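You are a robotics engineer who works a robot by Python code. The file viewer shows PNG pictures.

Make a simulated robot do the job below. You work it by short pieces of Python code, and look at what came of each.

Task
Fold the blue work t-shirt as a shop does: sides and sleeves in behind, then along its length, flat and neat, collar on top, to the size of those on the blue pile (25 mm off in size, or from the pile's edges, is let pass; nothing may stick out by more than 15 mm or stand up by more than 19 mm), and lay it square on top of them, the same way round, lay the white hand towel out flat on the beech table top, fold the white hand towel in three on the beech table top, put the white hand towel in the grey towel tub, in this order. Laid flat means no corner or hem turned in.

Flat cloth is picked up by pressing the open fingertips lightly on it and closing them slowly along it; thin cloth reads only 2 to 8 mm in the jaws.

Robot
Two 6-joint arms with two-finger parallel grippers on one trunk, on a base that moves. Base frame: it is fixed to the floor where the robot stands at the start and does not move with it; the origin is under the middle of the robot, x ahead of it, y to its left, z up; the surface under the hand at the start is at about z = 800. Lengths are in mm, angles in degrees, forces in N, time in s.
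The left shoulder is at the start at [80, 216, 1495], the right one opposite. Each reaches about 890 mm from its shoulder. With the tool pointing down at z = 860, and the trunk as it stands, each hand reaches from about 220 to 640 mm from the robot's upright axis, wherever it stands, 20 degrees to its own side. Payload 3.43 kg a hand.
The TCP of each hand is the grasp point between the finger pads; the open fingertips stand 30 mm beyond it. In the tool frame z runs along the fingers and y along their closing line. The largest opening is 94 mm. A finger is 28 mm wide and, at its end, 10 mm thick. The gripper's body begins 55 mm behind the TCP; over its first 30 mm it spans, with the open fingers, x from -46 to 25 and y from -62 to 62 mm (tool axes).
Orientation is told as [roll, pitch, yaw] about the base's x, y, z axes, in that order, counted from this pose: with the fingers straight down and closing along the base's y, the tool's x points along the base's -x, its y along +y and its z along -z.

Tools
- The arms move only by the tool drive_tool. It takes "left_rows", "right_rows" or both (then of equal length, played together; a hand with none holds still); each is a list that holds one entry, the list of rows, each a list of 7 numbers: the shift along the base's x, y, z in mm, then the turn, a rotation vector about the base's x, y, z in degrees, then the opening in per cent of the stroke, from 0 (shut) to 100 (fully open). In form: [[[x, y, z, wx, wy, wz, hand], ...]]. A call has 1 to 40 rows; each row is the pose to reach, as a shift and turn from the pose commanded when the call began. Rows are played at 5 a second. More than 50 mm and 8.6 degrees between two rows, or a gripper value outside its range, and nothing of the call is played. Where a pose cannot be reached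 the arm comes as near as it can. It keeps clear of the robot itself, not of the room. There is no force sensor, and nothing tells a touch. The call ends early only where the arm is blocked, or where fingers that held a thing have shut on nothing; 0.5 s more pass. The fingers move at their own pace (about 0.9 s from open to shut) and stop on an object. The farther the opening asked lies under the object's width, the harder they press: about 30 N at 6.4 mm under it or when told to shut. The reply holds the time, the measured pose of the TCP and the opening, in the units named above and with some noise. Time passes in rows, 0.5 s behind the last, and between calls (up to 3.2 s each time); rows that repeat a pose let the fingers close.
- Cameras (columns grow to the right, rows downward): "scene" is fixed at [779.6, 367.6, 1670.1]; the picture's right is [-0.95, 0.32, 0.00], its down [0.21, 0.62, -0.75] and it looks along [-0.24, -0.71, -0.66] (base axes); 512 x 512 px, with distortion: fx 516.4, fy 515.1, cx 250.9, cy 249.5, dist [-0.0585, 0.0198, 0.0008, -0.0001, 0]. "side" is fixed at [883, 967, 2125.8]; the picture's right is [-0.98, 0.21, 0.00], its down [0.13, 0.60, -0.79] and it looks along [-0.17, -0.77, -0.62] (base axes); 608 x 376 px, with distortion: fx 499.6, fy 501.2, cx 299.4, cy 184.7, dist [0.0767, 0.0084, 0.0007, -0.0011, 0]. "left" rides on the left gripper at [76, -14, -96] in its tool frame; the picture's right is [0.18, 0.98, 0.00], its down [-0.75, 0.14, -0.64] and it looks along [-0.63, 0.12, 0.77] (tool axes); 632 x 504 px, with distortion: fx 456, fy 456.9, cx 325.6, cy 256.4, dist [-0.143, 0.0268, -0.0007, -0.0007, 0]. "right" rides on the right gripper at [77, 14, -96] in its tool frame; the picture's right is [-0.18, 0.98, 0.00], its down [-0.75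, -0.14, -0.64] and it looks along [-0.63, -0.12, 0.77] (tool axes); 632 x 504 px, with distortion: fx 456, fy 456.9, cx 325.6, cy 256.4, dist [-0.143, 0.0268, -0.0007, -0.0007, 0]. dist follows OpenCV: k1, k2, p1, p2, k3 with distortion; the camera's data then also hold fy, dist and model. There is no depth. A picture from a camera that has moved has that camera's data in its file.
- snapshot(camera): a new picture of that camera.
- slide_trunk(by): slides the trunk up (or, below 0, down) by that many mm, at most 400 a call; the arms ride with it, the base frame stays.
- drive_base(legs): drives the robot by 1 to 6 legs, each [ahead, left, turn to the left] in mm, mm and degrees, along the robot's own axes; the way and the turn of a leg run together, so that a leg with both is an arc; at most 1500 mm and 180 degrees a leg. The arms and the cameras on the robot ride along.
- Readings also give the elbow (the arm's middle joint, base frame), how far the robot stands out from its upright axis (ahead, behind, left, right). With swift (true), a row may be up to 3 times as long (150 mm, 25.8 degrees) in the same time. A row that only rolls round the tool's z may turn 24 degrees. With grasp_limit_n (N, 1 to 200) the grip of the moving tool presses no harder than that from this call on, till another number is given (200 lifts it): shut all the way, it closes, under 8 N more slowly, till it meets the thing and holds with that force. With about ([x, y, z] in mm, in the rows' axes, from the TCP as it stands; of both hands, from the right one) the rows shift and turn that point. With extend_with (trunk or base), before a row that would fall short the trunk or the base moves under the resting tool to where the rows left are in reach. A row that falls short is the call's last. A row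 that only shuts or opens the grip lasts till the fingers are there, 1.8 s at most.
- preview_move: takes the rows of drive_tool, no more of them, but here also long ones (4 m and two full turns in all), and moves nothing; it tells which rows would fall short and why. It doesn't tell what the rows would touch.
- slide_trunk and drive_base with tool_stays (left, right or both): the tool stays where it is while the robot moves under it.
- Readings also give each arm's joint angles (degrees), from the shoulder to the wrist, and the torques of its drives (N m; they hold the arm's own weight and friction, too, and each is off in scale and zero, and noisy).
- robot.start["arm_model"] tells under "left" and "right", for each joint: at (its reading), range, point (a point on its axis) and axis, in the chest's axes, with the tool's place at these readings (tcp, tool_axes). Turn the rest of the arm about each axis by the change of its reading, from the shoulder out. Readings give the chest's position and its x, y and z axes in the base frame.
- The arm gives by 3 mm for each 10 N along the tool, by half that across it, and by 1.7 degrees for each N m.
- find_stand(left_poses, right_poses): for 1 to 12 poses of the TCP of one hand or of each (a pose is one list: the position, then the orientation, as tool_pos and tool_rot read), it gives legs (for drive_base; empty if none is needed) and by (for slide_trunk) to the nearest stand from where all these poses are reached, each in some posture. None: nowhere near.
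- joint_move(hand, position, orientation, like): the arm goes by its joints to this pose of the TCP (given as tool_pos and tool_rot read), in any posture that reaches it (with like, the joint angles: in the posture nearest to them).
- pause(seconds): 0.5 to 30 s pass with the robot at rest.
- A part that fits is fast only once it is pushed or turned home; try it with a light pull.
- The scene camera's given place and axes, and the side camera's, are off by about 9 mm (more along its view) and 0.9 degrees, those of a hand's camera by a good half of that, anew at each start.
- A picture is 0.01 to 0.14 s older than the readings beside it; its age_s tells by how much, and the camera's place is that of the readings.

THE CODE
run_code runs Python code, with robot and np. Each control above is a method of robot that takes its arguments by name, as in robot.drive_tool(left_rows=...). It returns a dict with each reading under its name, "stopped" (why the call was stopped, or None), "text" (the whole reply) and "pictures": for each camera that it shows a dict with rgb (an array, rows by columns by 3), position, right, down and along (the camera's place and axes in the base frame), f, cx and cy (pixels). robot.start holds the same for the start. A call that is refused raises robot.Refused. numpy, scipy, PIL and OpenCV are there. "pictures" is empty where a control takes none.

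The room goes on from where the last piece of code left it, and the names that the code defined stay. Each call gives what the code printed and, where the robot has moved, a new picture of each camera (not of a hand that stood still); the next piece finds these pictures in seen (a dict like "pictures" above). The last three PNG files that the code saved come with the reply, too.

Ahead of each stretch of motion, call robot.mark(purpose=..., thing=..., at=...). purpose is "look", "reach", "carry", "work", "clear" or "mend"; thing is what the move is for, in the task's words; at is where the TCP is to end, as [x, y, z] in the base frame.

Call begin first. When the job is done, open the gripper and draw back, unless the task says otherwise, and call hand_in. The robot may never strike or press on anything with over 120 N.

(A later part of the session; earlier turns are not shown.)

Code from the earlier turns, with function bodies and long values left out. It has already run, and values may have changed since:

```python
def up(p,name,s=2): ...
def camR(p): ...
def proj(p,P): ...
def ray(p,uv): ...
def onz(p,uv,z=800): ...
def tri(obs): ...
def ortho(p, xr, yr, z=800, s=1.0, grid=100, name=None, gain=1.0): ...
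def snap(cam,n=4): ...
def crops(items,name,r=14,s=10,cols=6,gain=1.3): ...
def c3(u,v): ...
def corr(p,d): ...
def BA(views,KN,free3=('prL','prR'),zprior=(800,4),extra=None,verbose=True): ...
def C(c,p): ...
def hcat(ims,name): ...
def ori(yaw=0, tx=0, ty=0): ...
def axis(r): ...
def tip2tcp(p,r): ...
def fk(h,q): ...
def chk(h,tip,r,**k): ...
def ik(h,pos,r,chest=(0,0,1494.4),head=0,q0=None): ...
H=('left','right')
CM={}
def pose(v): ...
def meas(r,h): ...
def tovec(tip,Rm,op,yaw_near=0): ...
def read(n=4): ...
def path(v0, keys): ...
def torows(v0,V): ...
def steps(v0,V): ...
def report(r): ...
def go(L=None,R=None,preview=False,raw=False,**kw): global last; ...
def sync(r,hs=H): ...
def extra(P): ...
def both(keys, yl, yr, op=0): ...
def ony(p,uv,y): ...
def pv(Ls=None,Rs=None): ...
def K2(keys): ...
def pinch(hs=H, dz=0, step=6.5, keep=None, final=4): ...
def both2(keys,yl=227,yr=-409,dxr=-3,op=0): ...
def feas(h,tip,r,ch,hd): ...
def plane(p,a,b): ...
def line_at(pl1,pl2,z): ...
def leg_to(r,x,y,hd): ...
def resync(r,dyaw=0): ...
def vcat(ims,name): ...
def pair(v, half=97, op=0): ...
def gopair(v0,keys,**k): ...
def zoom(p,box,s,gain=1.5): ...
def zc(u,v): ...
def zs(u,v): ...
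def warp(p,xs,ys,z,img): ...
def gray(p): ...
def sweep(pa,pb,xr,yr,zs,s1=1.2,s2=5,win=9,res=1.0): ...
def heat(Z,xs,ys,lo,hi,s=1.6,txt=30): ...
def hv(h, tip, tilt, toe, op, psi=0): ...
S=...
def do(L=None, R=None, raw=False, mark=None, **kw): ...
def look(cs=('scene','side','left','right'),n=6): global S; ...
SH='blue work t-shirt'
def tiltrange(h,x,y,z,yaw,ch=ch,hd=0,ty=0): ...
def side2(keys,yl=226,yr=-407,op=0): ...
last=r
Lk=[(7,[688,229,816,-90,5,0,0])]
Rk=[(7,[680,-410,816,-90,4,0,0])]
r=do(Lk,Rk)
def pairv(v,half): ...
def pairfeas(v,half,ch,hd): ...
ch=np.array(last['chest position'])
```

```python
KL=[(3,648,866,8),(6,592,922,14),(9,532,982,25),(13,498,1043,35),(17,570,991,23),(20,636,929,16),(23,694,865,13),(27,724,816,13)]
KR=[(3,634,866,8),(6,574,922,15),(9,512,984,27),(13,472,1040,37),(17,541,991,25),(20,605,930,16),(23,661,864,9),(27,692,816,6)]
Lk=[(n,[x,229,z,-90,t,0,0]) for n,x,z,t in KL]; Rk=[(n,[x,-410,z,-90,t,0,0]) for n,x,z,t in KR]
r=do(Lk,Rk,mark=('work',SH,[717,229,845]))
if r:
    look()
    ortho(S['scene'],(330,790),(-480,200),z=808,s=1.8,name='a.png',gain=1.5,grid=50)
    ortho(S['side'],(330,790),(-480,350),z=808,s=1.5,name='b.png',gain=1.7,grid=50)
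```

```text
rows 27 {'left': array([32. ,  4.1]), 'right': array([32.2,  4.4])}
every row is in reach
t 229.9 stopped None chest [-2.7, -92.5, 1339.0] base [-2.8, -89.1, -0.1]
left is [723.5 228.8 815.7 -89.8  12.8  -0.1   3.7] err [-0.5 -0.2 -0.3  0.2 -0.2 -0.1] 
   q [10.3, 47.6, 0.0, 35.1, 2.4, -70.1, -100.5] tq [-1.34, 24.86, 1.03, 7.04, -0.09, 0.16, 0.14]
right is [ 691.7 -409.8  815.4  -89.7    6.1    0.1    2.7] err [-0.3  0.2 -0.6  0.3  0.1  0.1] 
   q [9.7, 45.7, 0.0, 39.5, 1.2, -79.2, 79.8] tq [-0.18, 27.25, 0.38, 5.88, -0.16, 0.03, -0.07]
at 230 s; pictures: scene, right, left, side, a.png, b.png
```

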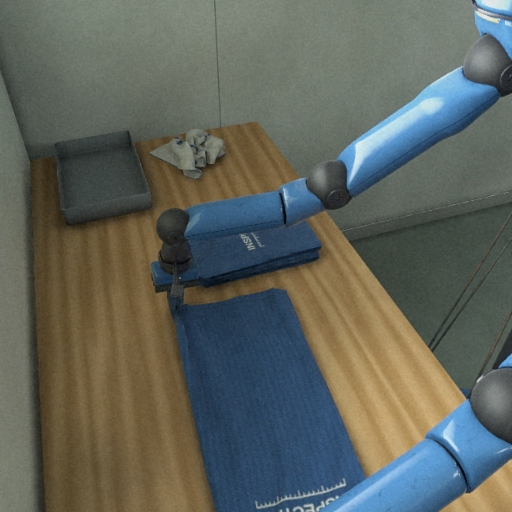

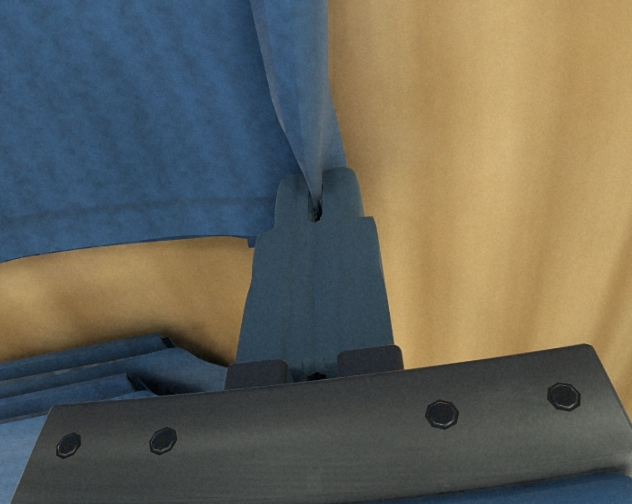

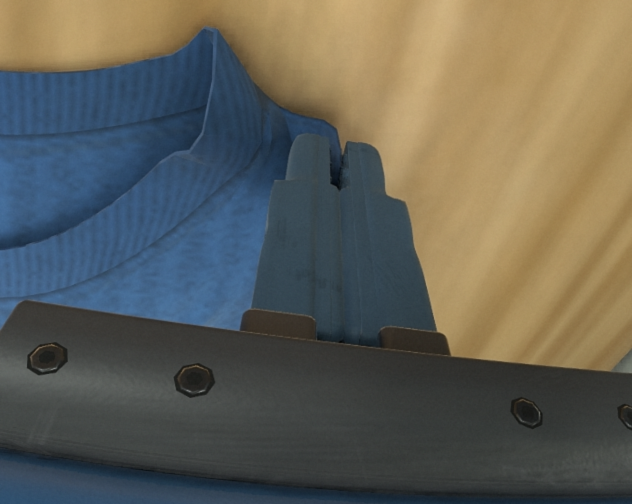

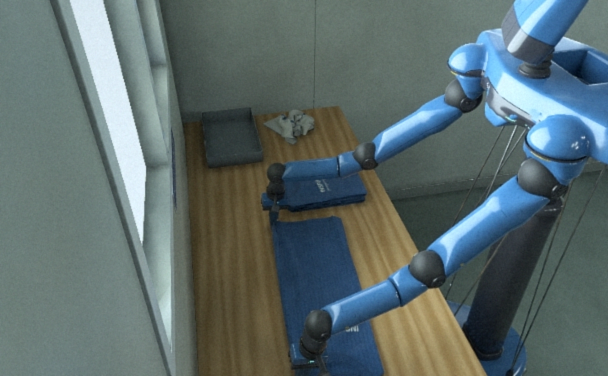

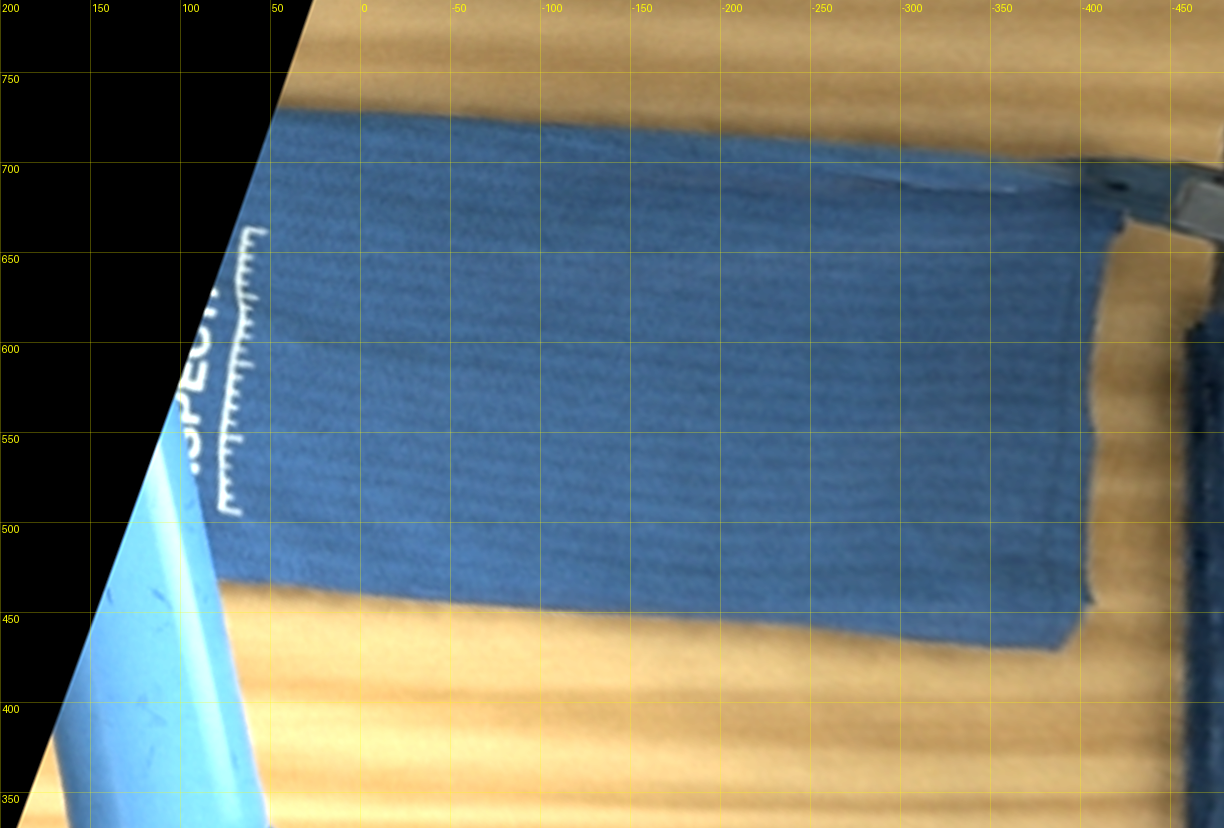

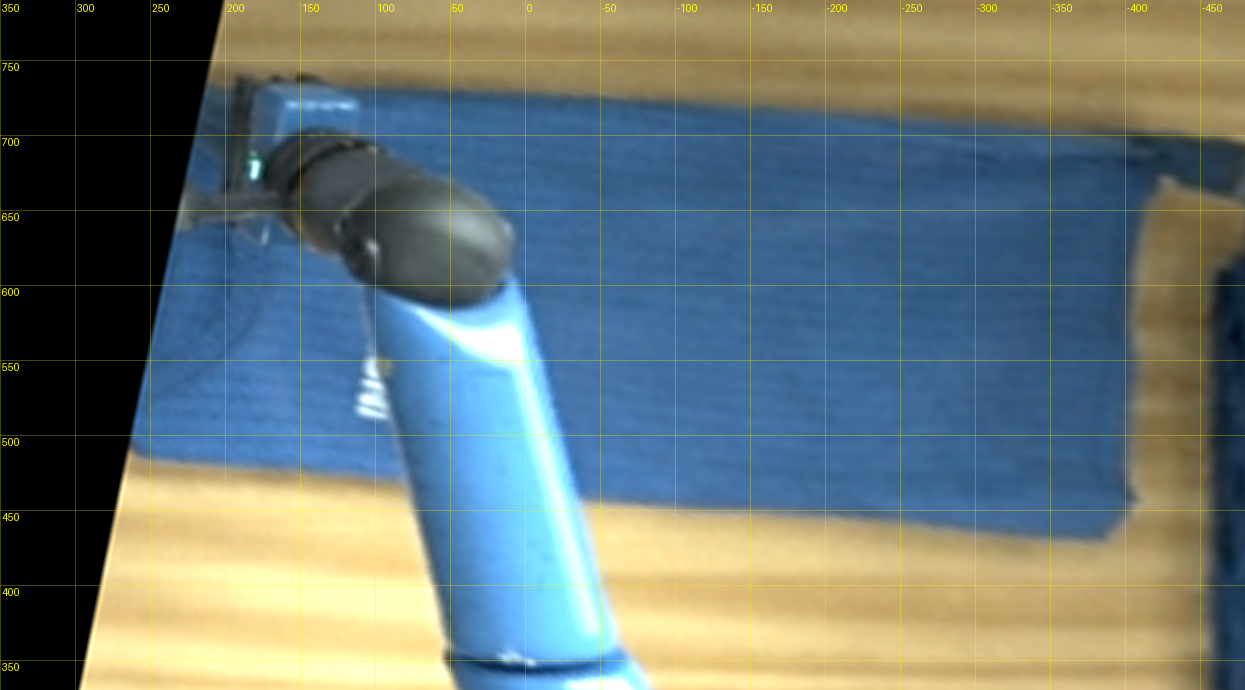

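```python
Lk=[(2,[725,229,811,-90,14,0,0]),(5,[736,229,813,-90,18,0,30]),(8,[738,229,868,-90,16,0,40])]
Rk=[(2,[693,-410,810,-90,6,0,0]),(5,[706,-410,811,-90,11,0,30]),(8,[712,-410,868,-90,10,0,40])]
r=do(Lk,Rk,mark=('clear',SH,[730,229,897]))
look(('left','right'))
Sh=dict(S)
Lt,Rt=pairv([598,-290,890,-44,0,0,60],68)
Lk=[(5,[665,120,915,-78,14,0,50]),(15,Lt)]
Rk=[(5,[680,-392,905,-35,10,0,50]),(15,Rt)]
r=do(Lk,Rk,mark=('reach',SH,[587,-96,833]),swift=True)
if r:
    look()
    ortho(S['scene'],(330,790),(-480,200),z=808,s=1.8,name='a.png',gain=1.5,grid=50)
    ortho(S['side'],(330,790),(-480,350),z=808,s=1.5,name='b.png',gain=1.7,grid=50)
    ortho(Sh['left'],(520,800),(60,340),z=806,s=3,name='c.png',gain=1.2,grid=20)
```

```text
rows 8 {'left': array([26.4,  1.8]), 'right': array([27.5,  2.4])}
every row is in reach
t 232.0 stopped None chest [-2.2, -92.5, 1338.9] base [-2.8, -89.1, -0.1]
left is [738.1 229.5 866.8 -89.8  15.7   0.2  39.8] err [ 0.1  0.5 -1.2  0.2 -0.3  0.2] 
   q [10.2, 46.0, 0.0, 47.0, 2.6, -77.4, -100.1] tq [-1.98, 25.29, 1.11, 6.72, -0.01, 0.16, 0.14]
right is [ 712.2 -410.3  867.2  -89.7   10.     0.2   40. ] err [ 0.2 -0.3 -0.8  0.3 -0.   0.2] 
   q [9.7, 45.3, 0.0, 49.3, 1.9, -84.8, 79.9] tq [-0.75, 27.84, 0.36, 6.31, 0.1, 0.16, -0.03]
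rows 15 {'left': array([50.7,  4.9]), 'right': array([14.5, 22.9])}
right hand would fall short: row 12, 13, 14, 15 (row 12: joint 6 at its end (1 is at the shoulder); short by 3.0 mm and 76.0 degrees; another posture of the arm reaches the last pose; with extend_with the robot looks for a place from which the rows are in reach)
at 232 s; pictures: scene, right, left, side
```

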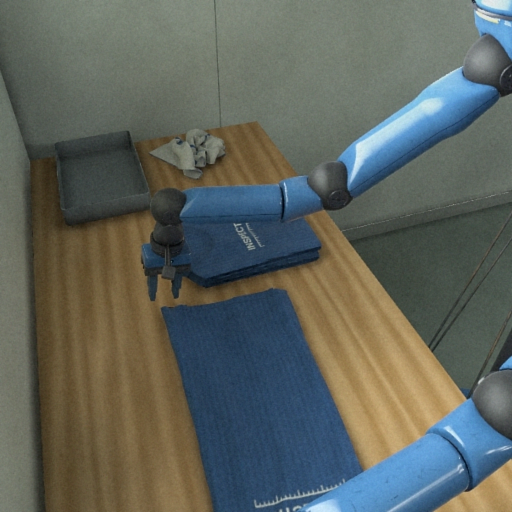

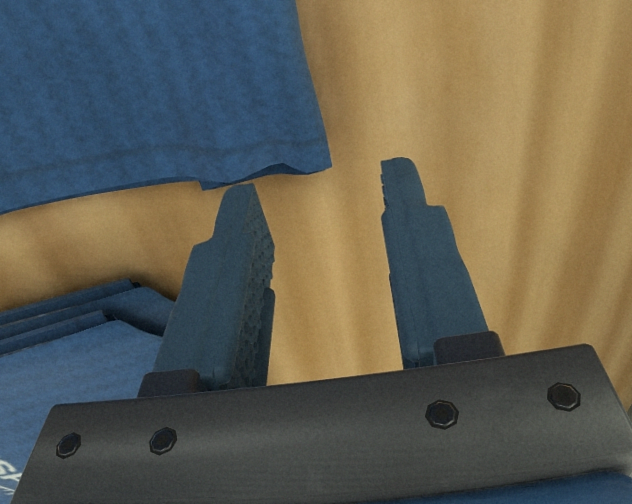

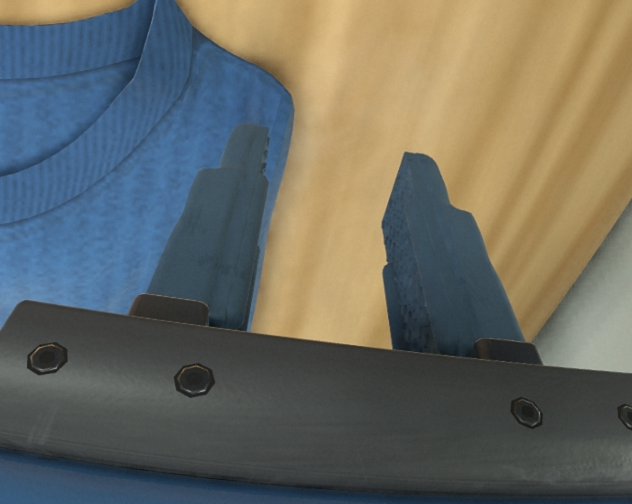

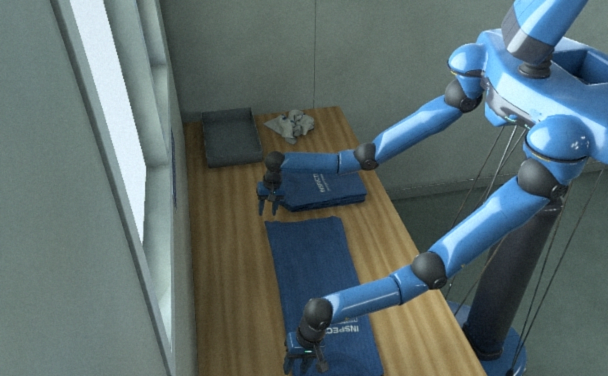

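```python
def torows(v0,V):
    p0,r0=pose(v0); rows=[]; prev=np.zeros(3)
    for v in V:
        p,r=pose(v); w=np.degrees((r*r0.inv()).as_rotvec()); n=np.linalg.norm(w)
        if n>90:
            w2=w*(1-360/n)
            if np.linalg.norm(w2-prev)<np.linalg.norm(w-prev): w=w2
        prev=w; rows.append([*(p-p0),*w,float(np.clip(v[6]/94*100,0,100))])
    return [[[round(float(x),3) for x in r] for r in rows]]
r=do(Lk,Rk,mark=('reach',SH,[587,-96,833]),swift=True)
if r:
    look()
    ortho(S['scene'],(330,790),(-480,200),z=808,s=1.8,name='a.png',gain=1.5,grid=50)
    ortho(S['side'],(330,790),(-480,350),z=808,s=1.5,name='b.png',gain=1.7,grid=50)
    ortho(Sh['left'],(520,800),(60,340),z=806,s=3,name='c.png',gain=1.2,grid=20)
```

```text
rows 15 {'left': array([50.7,  4.9]), 'right': array([14.5, 22.9])}
every row is in reach
t 235.6 stopped None chest [-2.4, -92.5, 1339.0] base [-2.8, -89.1, -0.1]
left is [ 550.  -242.4  889.1  -43.9   -0.1   -0.1   58.7] err [ 0.9  0.3 -0.9  0.1 -0.1 -0.1] 
   q [-37.6, 43.9, 0.0, 56.6, 0.1, -100.4, -6.2] tq [-1.57, 23.95, 1.16, 7.04, 0.11, -0.12, 0.07]
right is [ 647.3 -337.4  889.4  136.1   -0.     0.3   60.9] err [ 0.4 -0.1 -0.6  0.1 -0.   0.3] 
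   q [2.9, 38.5, 0.0, 66.4, 0.3, -104.9, -139.0] tq [-0.41, 25.84, 0.38, 5.8, 0.01, -0.04, -0.02]
at 236 s; pictures: scene, right, left, side, a.png, b.png, c.png
```

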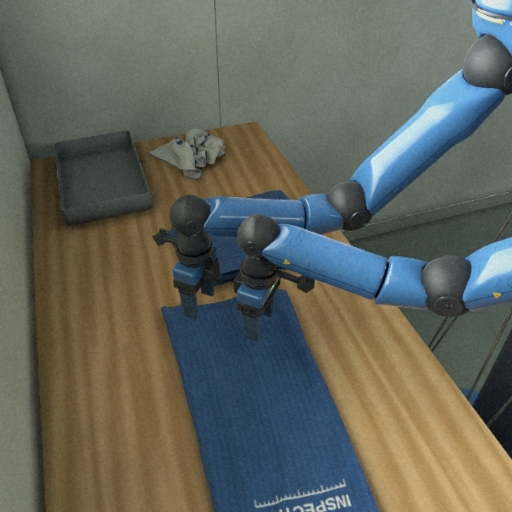

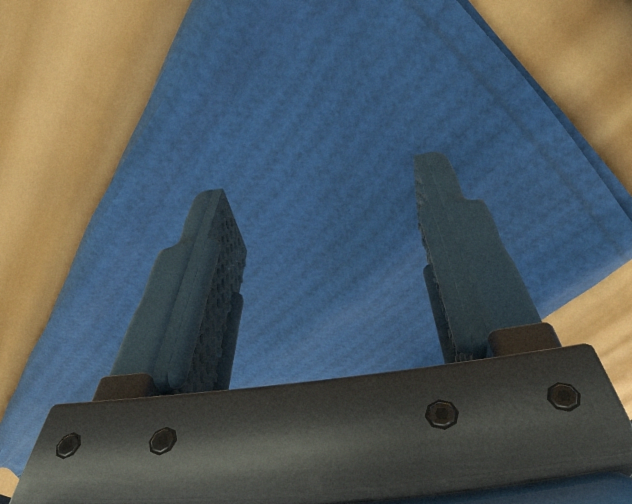

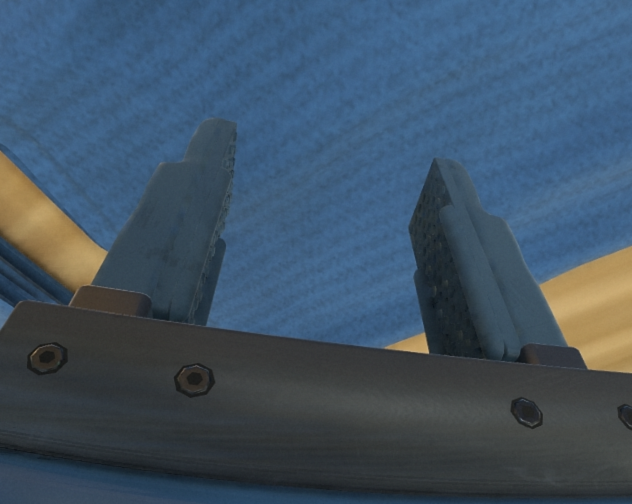

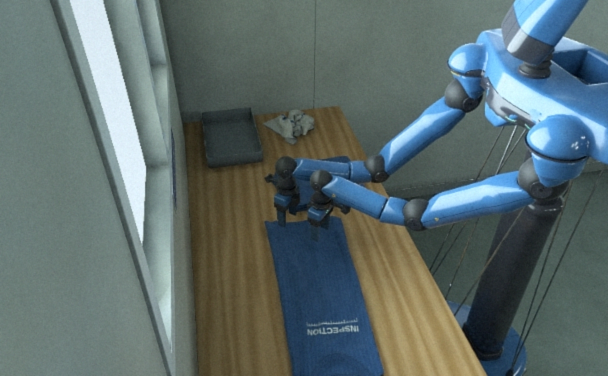

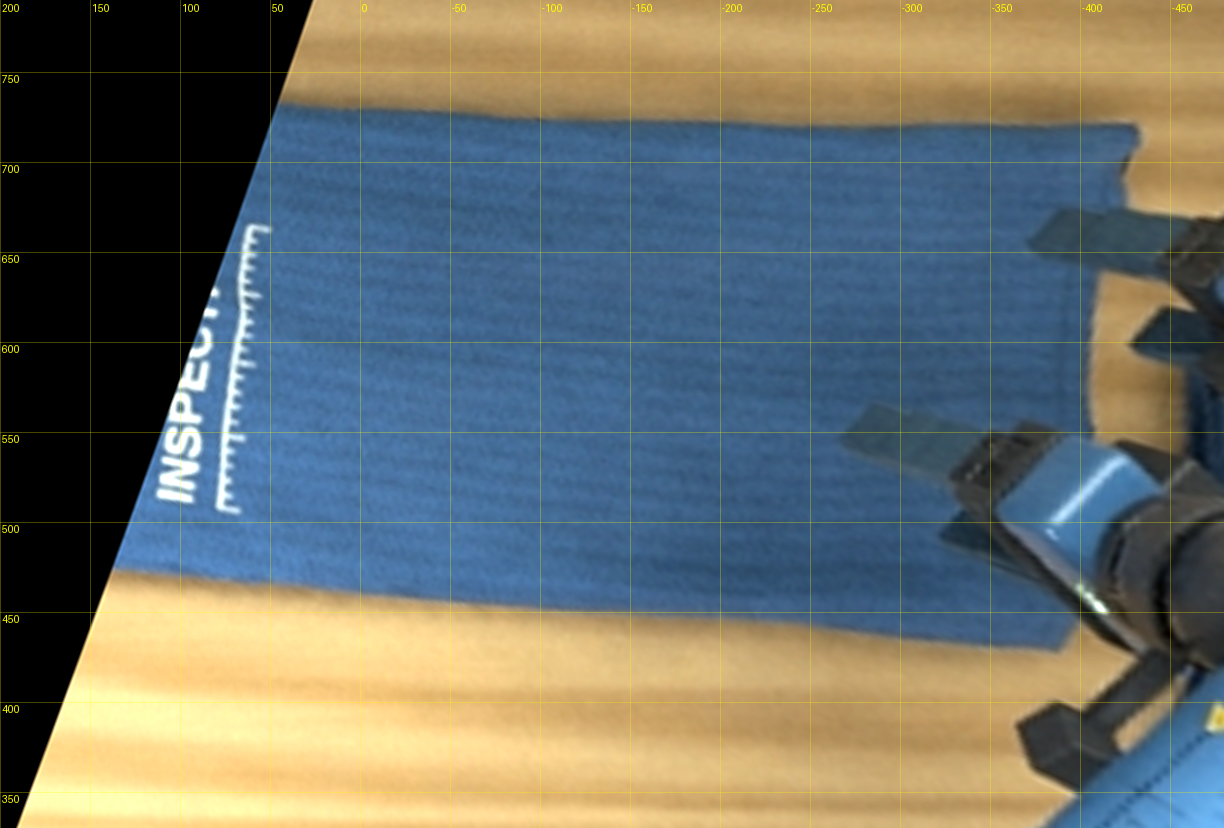

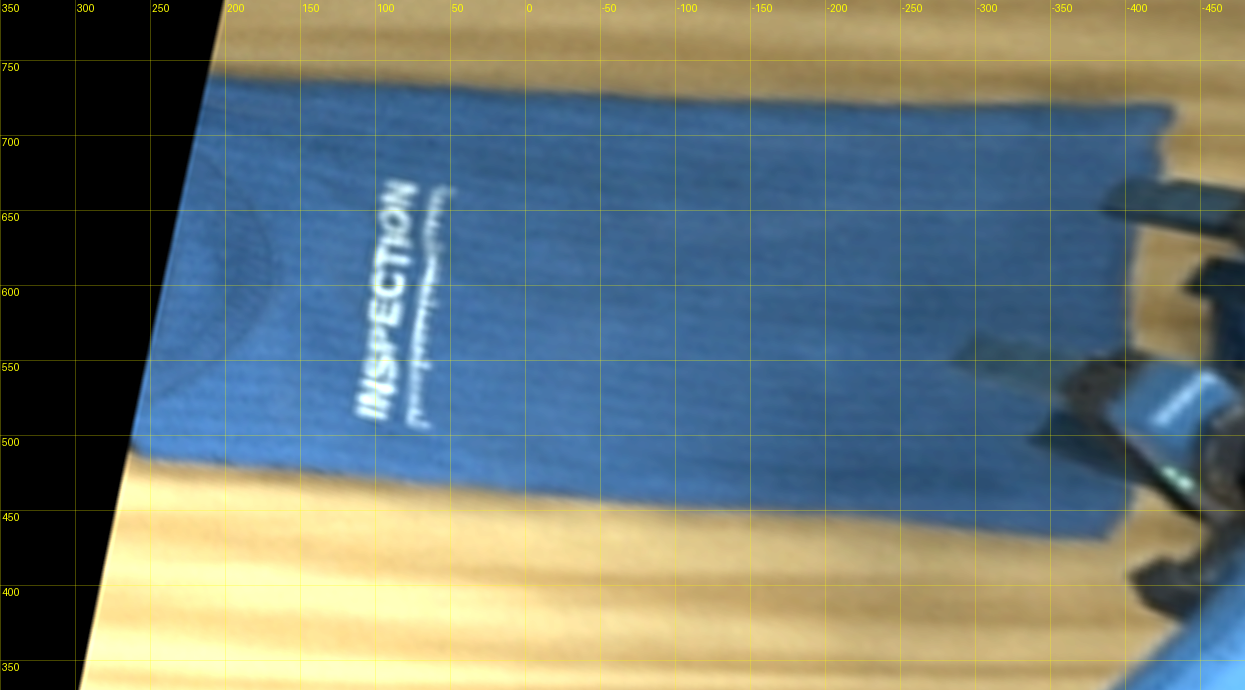

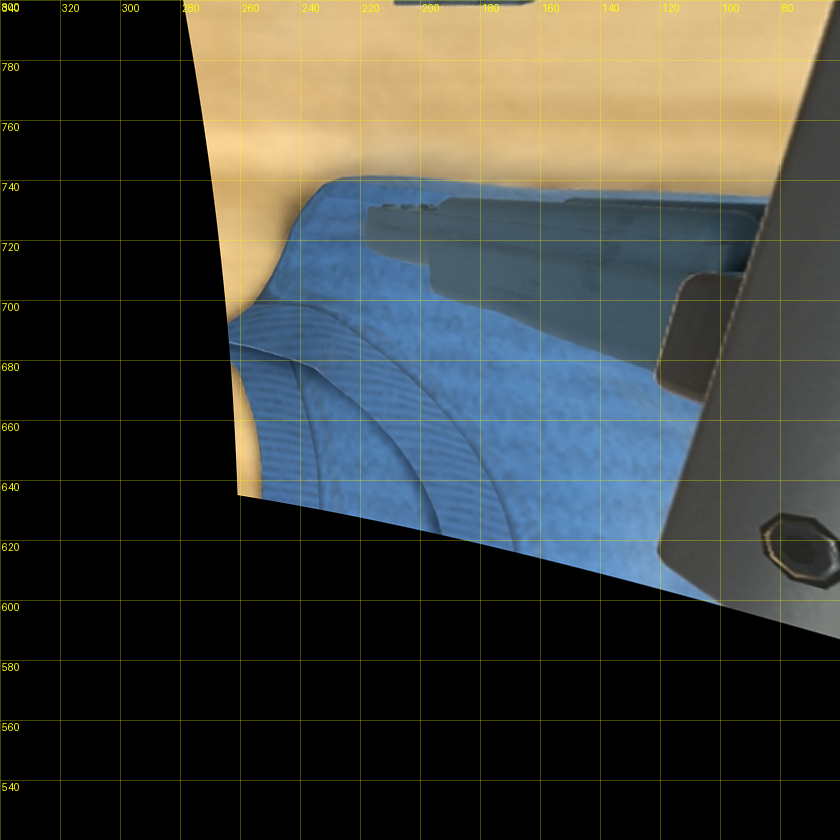

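```python
ortho(Sh['right'],(540,760),(-480,-260),z=805,s=3.5,name='c.png',gain=1.4,grid=20)
S0=dict(S)
h0=last['robot x, y, heading'][2]
robot.mark(purpose='reach',thing=SH,at=[590,-89,833])
r=robot.drive_base(legs=[leg_to(last,-2,-328,40)]); print(r['stopped'])
r=robot.pause(seconds=0.5); last=r; resync(r,r['robot x, y, heading'][2]-h0); report(r)
look()
ortho(S['left'],(400,760),(-260,100),z=808,s=2.5,name='a.png',gain=1.3,grid=20)
ortho(S['right'],(400,760),(-260,100),z=808,s=2.5,name='b.png',gain=1.3,grid=20)
```

```text
None
{'left': array([519.2, -94.8, 889.3,  -4.2,  -0. ,  -0.1,  60. ]), 'right': array([ 655. , -104.9,  889. ,  175.7,   -0.2,    0.3,   60. ])}
t 238.2 stopped None chest [-1.2, -332.0, 1339.0] base [-1.3, -331.4, 39.6]
left is [519.2 -94.8 889.3  -4.2  -0.   -0.1  58.7] err [0. 0. 0. 0. 0. 0.] 
   q [-37.6, 43.8, 0.0, 56.8, 0.1, -100.5, -6.2] tq [-1.75, 24.66, 1.2, 6.72, 0.04, -0.08, 0.11]
right is [ 655.  -104.9  889.   175.7   -0.2    0.3   60.9] err [0. 0. 0. 0. 0. 0.] 
   q [2.9, 38.5, 0.0, 66.4, 0.3, -104.8, -138.9] tq [-0.5, 25.72, 0.41, 5.67, -0.01, -0.03, -0.11]
at 238 s; pictures: scene, right, left, side, c.png, a.png, b.png
```

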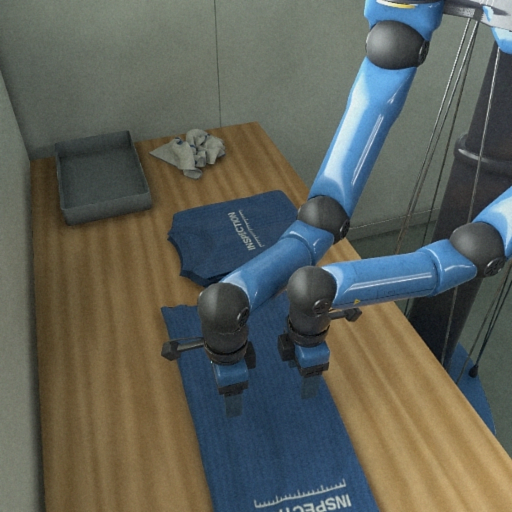

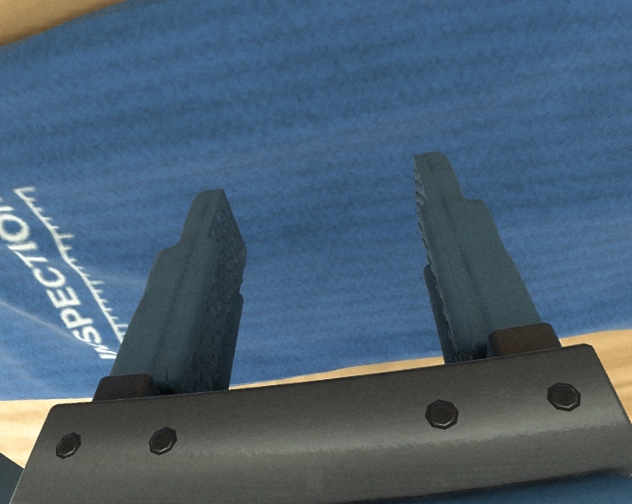

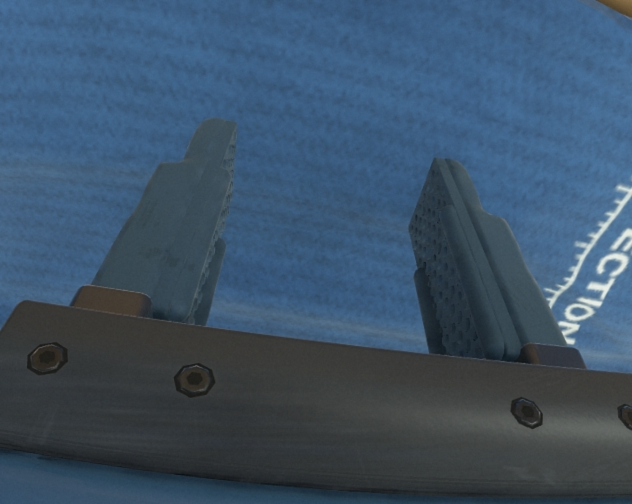

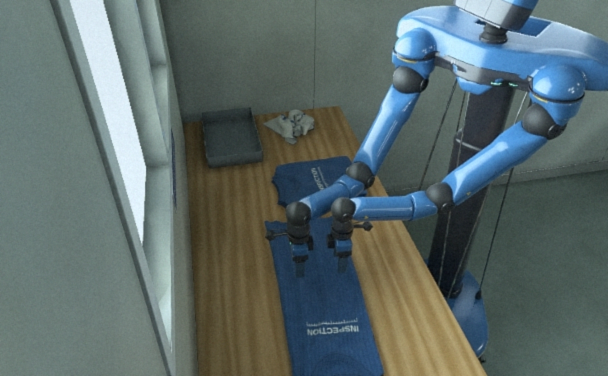

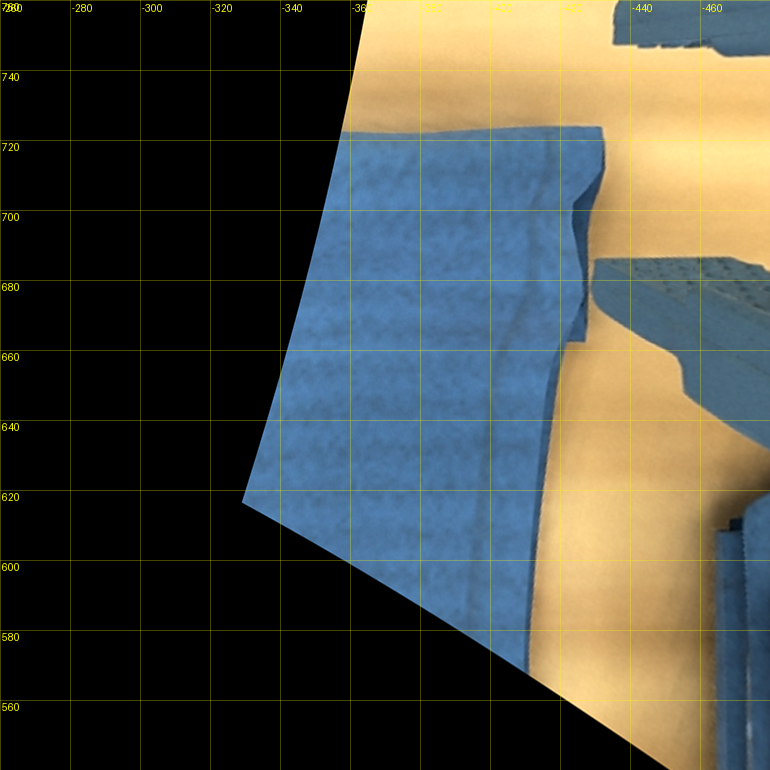

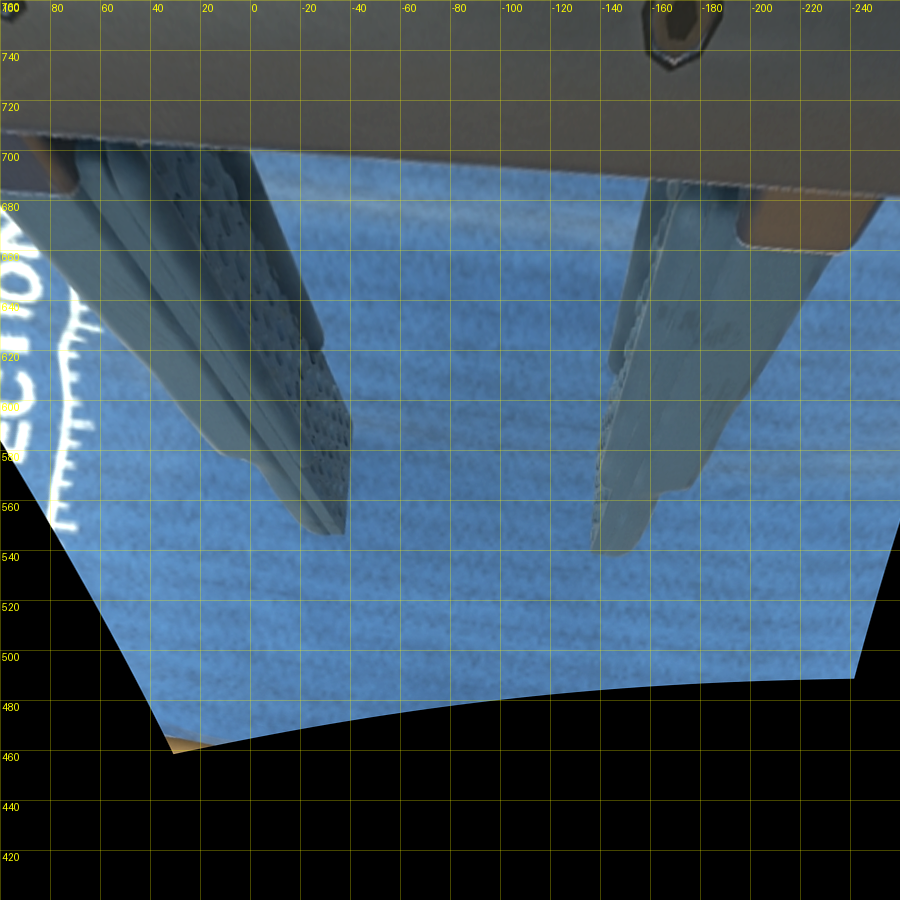

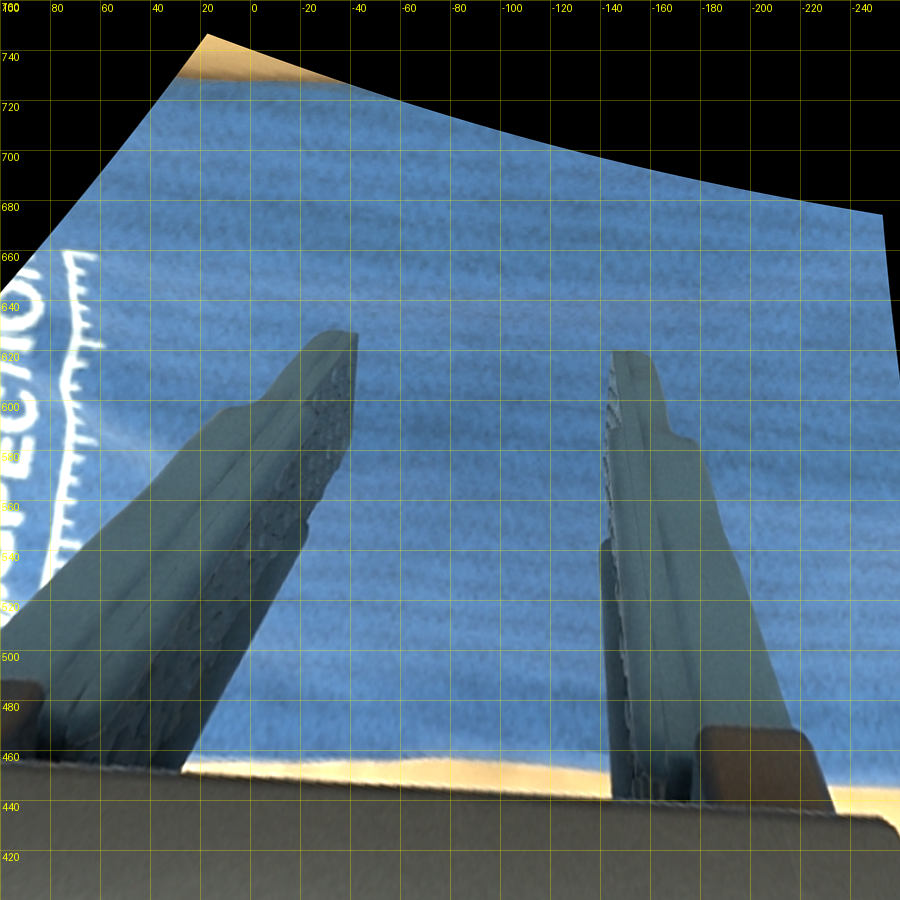

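```python
HALF=72.5
Lt,Rt=pairv([591.5,-89,814,-3.3,0,0,60],HALF); Lt2,Rt2=pairv([591.5,-89,802.5,-3.3,0,0,60],HALF)
r=do([(4,Lt),(6,Lt2)],[(4,Rt),(6,Rt2)],mark=('reach',SH,[591,-89,833]))
if r:
    r=pinch()
    look()
    zoom(S['scene'],(150,270,420,510),4,1.6).save('a.png')
```

```text
rows 6 {'left': array([25.6,  0.3]), 'right': array([25.8,  0.4])}
every row is in reach
t 240.0 stopped None chest [-2.6, -332.1, 1339.1] base [-1.3, -331.4, 39.5]
left is [519.1 -84.8 805.   -3.3   0.1  -0.   58.7] err [-0.1  0.   2.5  0.   0.1 -0. ] 
   q [-36.7, 46.1, 0.0, 37.1, 0.0, -83.1, -6.2] tq [-1.86, 22.15, 1.13, 5.03, 0.06, 0.14, 0.12]
right is [664.1 -92.8 805.2 176.6   0.2   0.1  56.8] err [ 0.2  0.4  2.7 -0.1  0.2  0.1] 
   q [2.3, 42.2, 0.0, 44.3, -0.1, -86.4, -139.4] tq [-1.16, 23.55, 0.36, 4.35, -0.1, 0.09, -0.04]
t 250.7 stopped None chest [-2.8, -332.3, 1339.0] base [-1.3, -331.4, 39.5]
left is [519.2 -85.1 806.1  -3.5   0.3  -0.    4.9] err [ 0.  -0.3  3.6 -0.2  0.3 -0. ] 
   q [-36.7, 45.7, 0.0, 37.9, 0.1, -83.4, -6.4] tq [-0.81, 20.98, 1.14, 4.74, -0.32, -0.03, 0.1]
right is [663.6 -92.7 805.4 176.8   0.4   0.1   7. ] err [-0.3  0.5  2.9  0.1  0.4  0.1] 
   q [2.2, 42.0, 0.0, 44.8, -0.2, -86.5, -139.5] tq [0.07, 22.35, 0.15, 3.75, -0.32, -0.2, -0.08]
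at 251 s; pictures: scene, right, left, side, a.png
```

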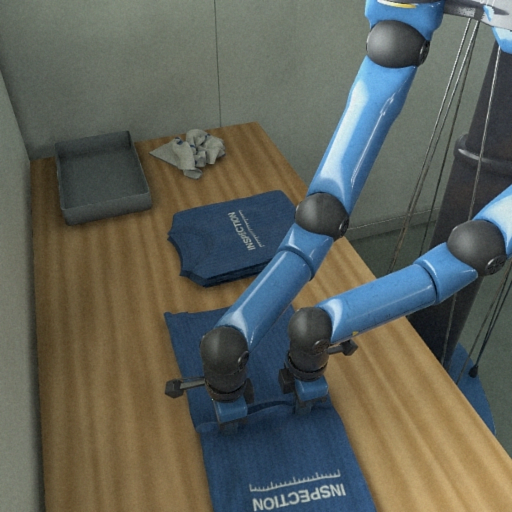

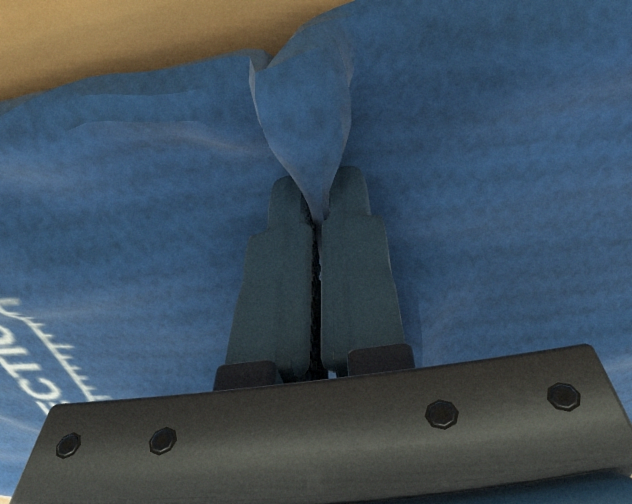

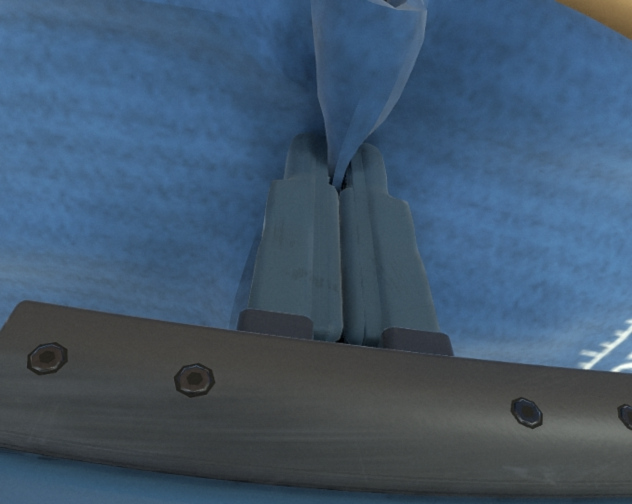

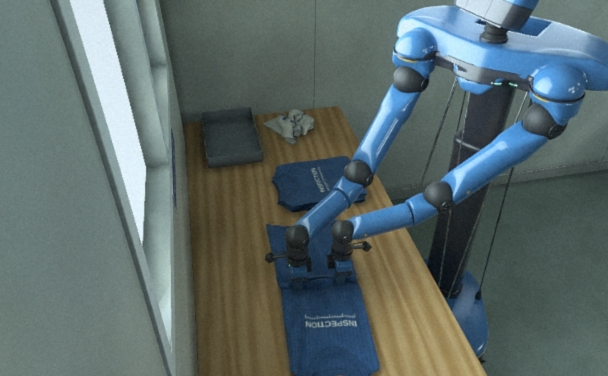

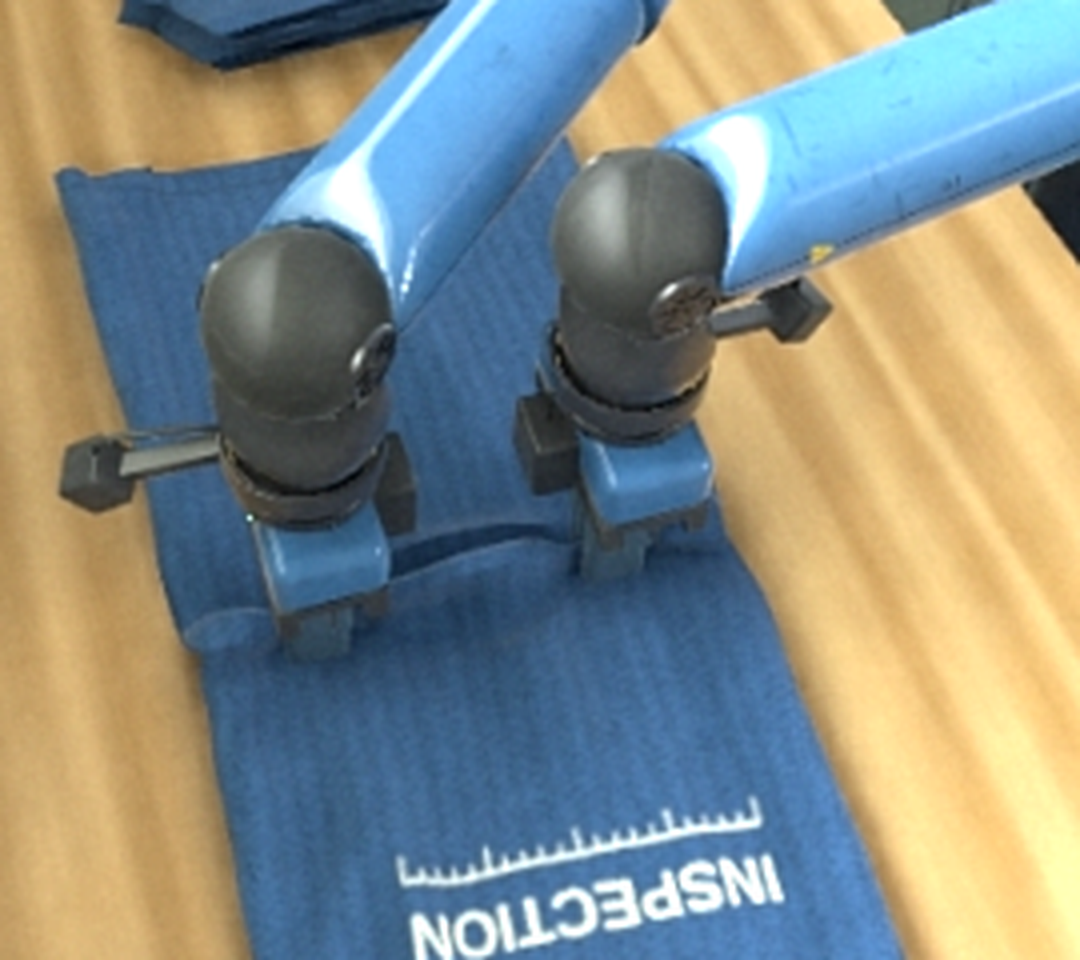

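```python
look(n=12)
zoom(S['scene'],(270,360,370,460),10,1.9).save('a.png')
ortho(S['right'],(400,760),(-260,100),z=808,s=2.5,name='b.png',gain=1.4,grid=20)
zoom(S['left'],(200,0,520,240),3,1.6).save('c.png')
```

```text
at 251 s; pictures: a.png, b.png, c.png
```

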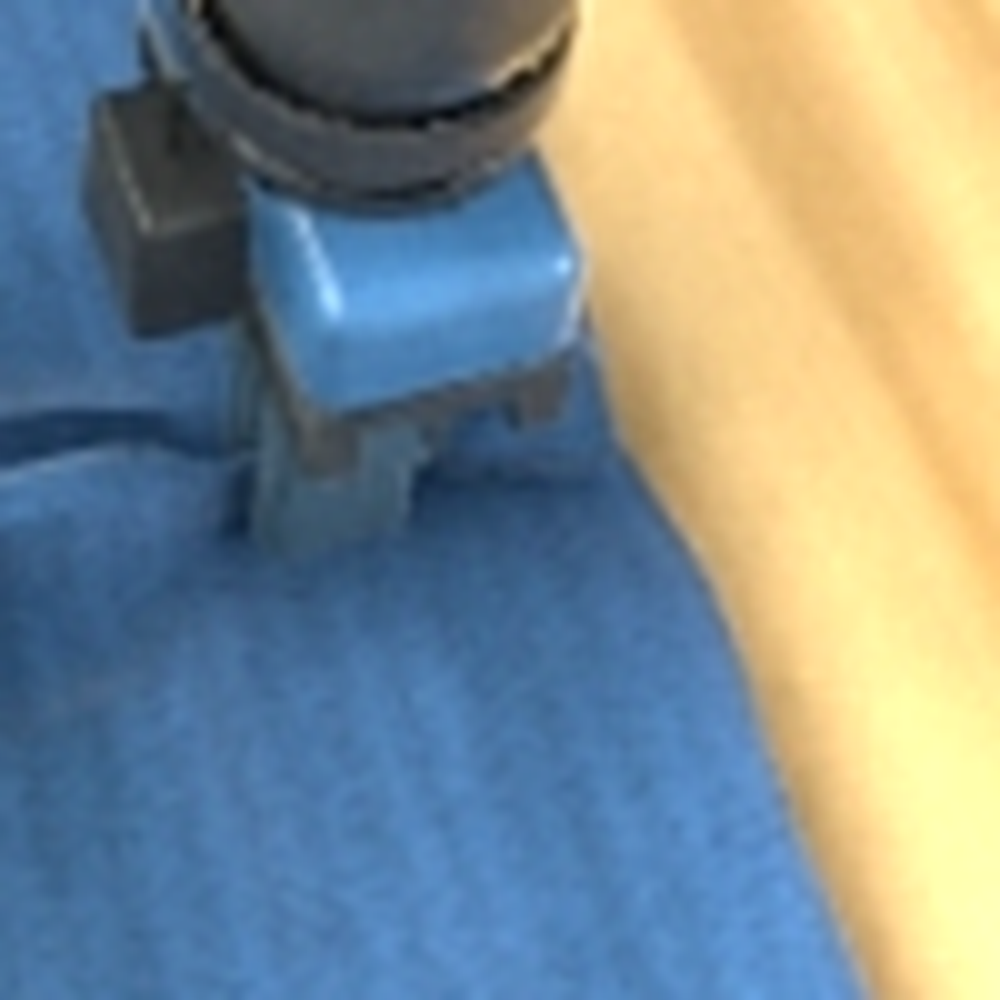

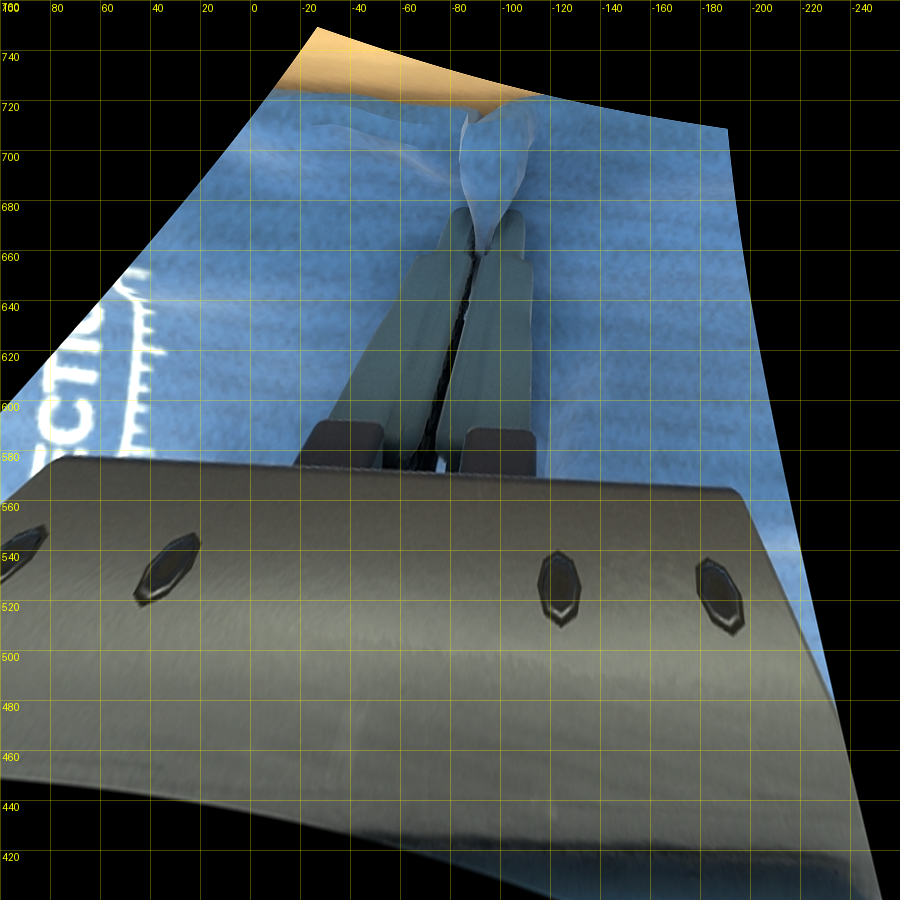

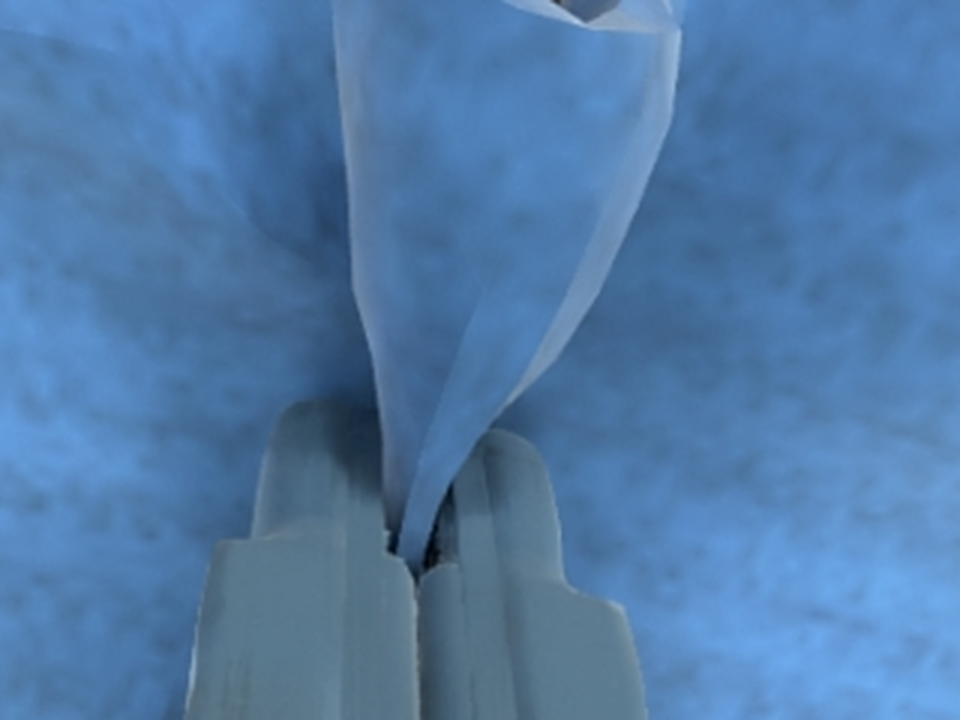

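```python
def dopair(v0,keys,half=None,**k):
    half=half or HALF
    V=path(np.array(v0,float),[(n,np.array(v,float)) for n,v in keys]); P2=[pairv(v,half) for v in V]
    return do([p[0] for p in P2],[p[1] for p in P2],raw=True,**k)
PV=[591.5,-89,802.5,-3.3,0,0,0]
k=[(4,[592.5,-73,850,-3.3,3,0,0]),(8,[595,-35,920,-3.3,14,0,0])]
r=dopair(PV,k,mark=('work',SH,[595,-42,949]))
if r:
    PV=k[-1][1]
    look(n=8)
    zoom(S['scene'],(150,270,420,510),4,1.7).save('a.png')
    zoom(S['side'],(250,200,410,376),6,1.7).save('b.png')
```

```text
rows 8 {'left': array([25.4,  3.7]), 'right': array([25.4,  3.7])}
every row is in reach
t 252.8 stopped None chest [-1.3, -331.5, 1339.0] base [-1.3, -331.4, 39.5]
left is [522.7 -30.7 920.   -3.6   0.9  13.8   4.8] err [ 0.1  0.2 -0.  -0.3  0.1 -0.2] 
   q [-36.9, 44.4, 0.0, 59.9, -14.1, -102.4, -9.5] tq [-1.91, 24.51, 1.09, 6.75, -0.41, 0.01, 0.16]
right is [667.2 -39.  920.4 176.8   0.9  13.7   6.6] err [-0.1  0.2  0.4  0.1  0.1 -0.3] 
   q [2.5, 41.8, 0.0, 64.8, 10.4, -97.4, -137.5] tq [-0.31, 27.47, 0.55, 5.52, 0.35, 0.24, -0.12]
at 253 s; pictures: scene, right, left, side, a.png, b.png
```

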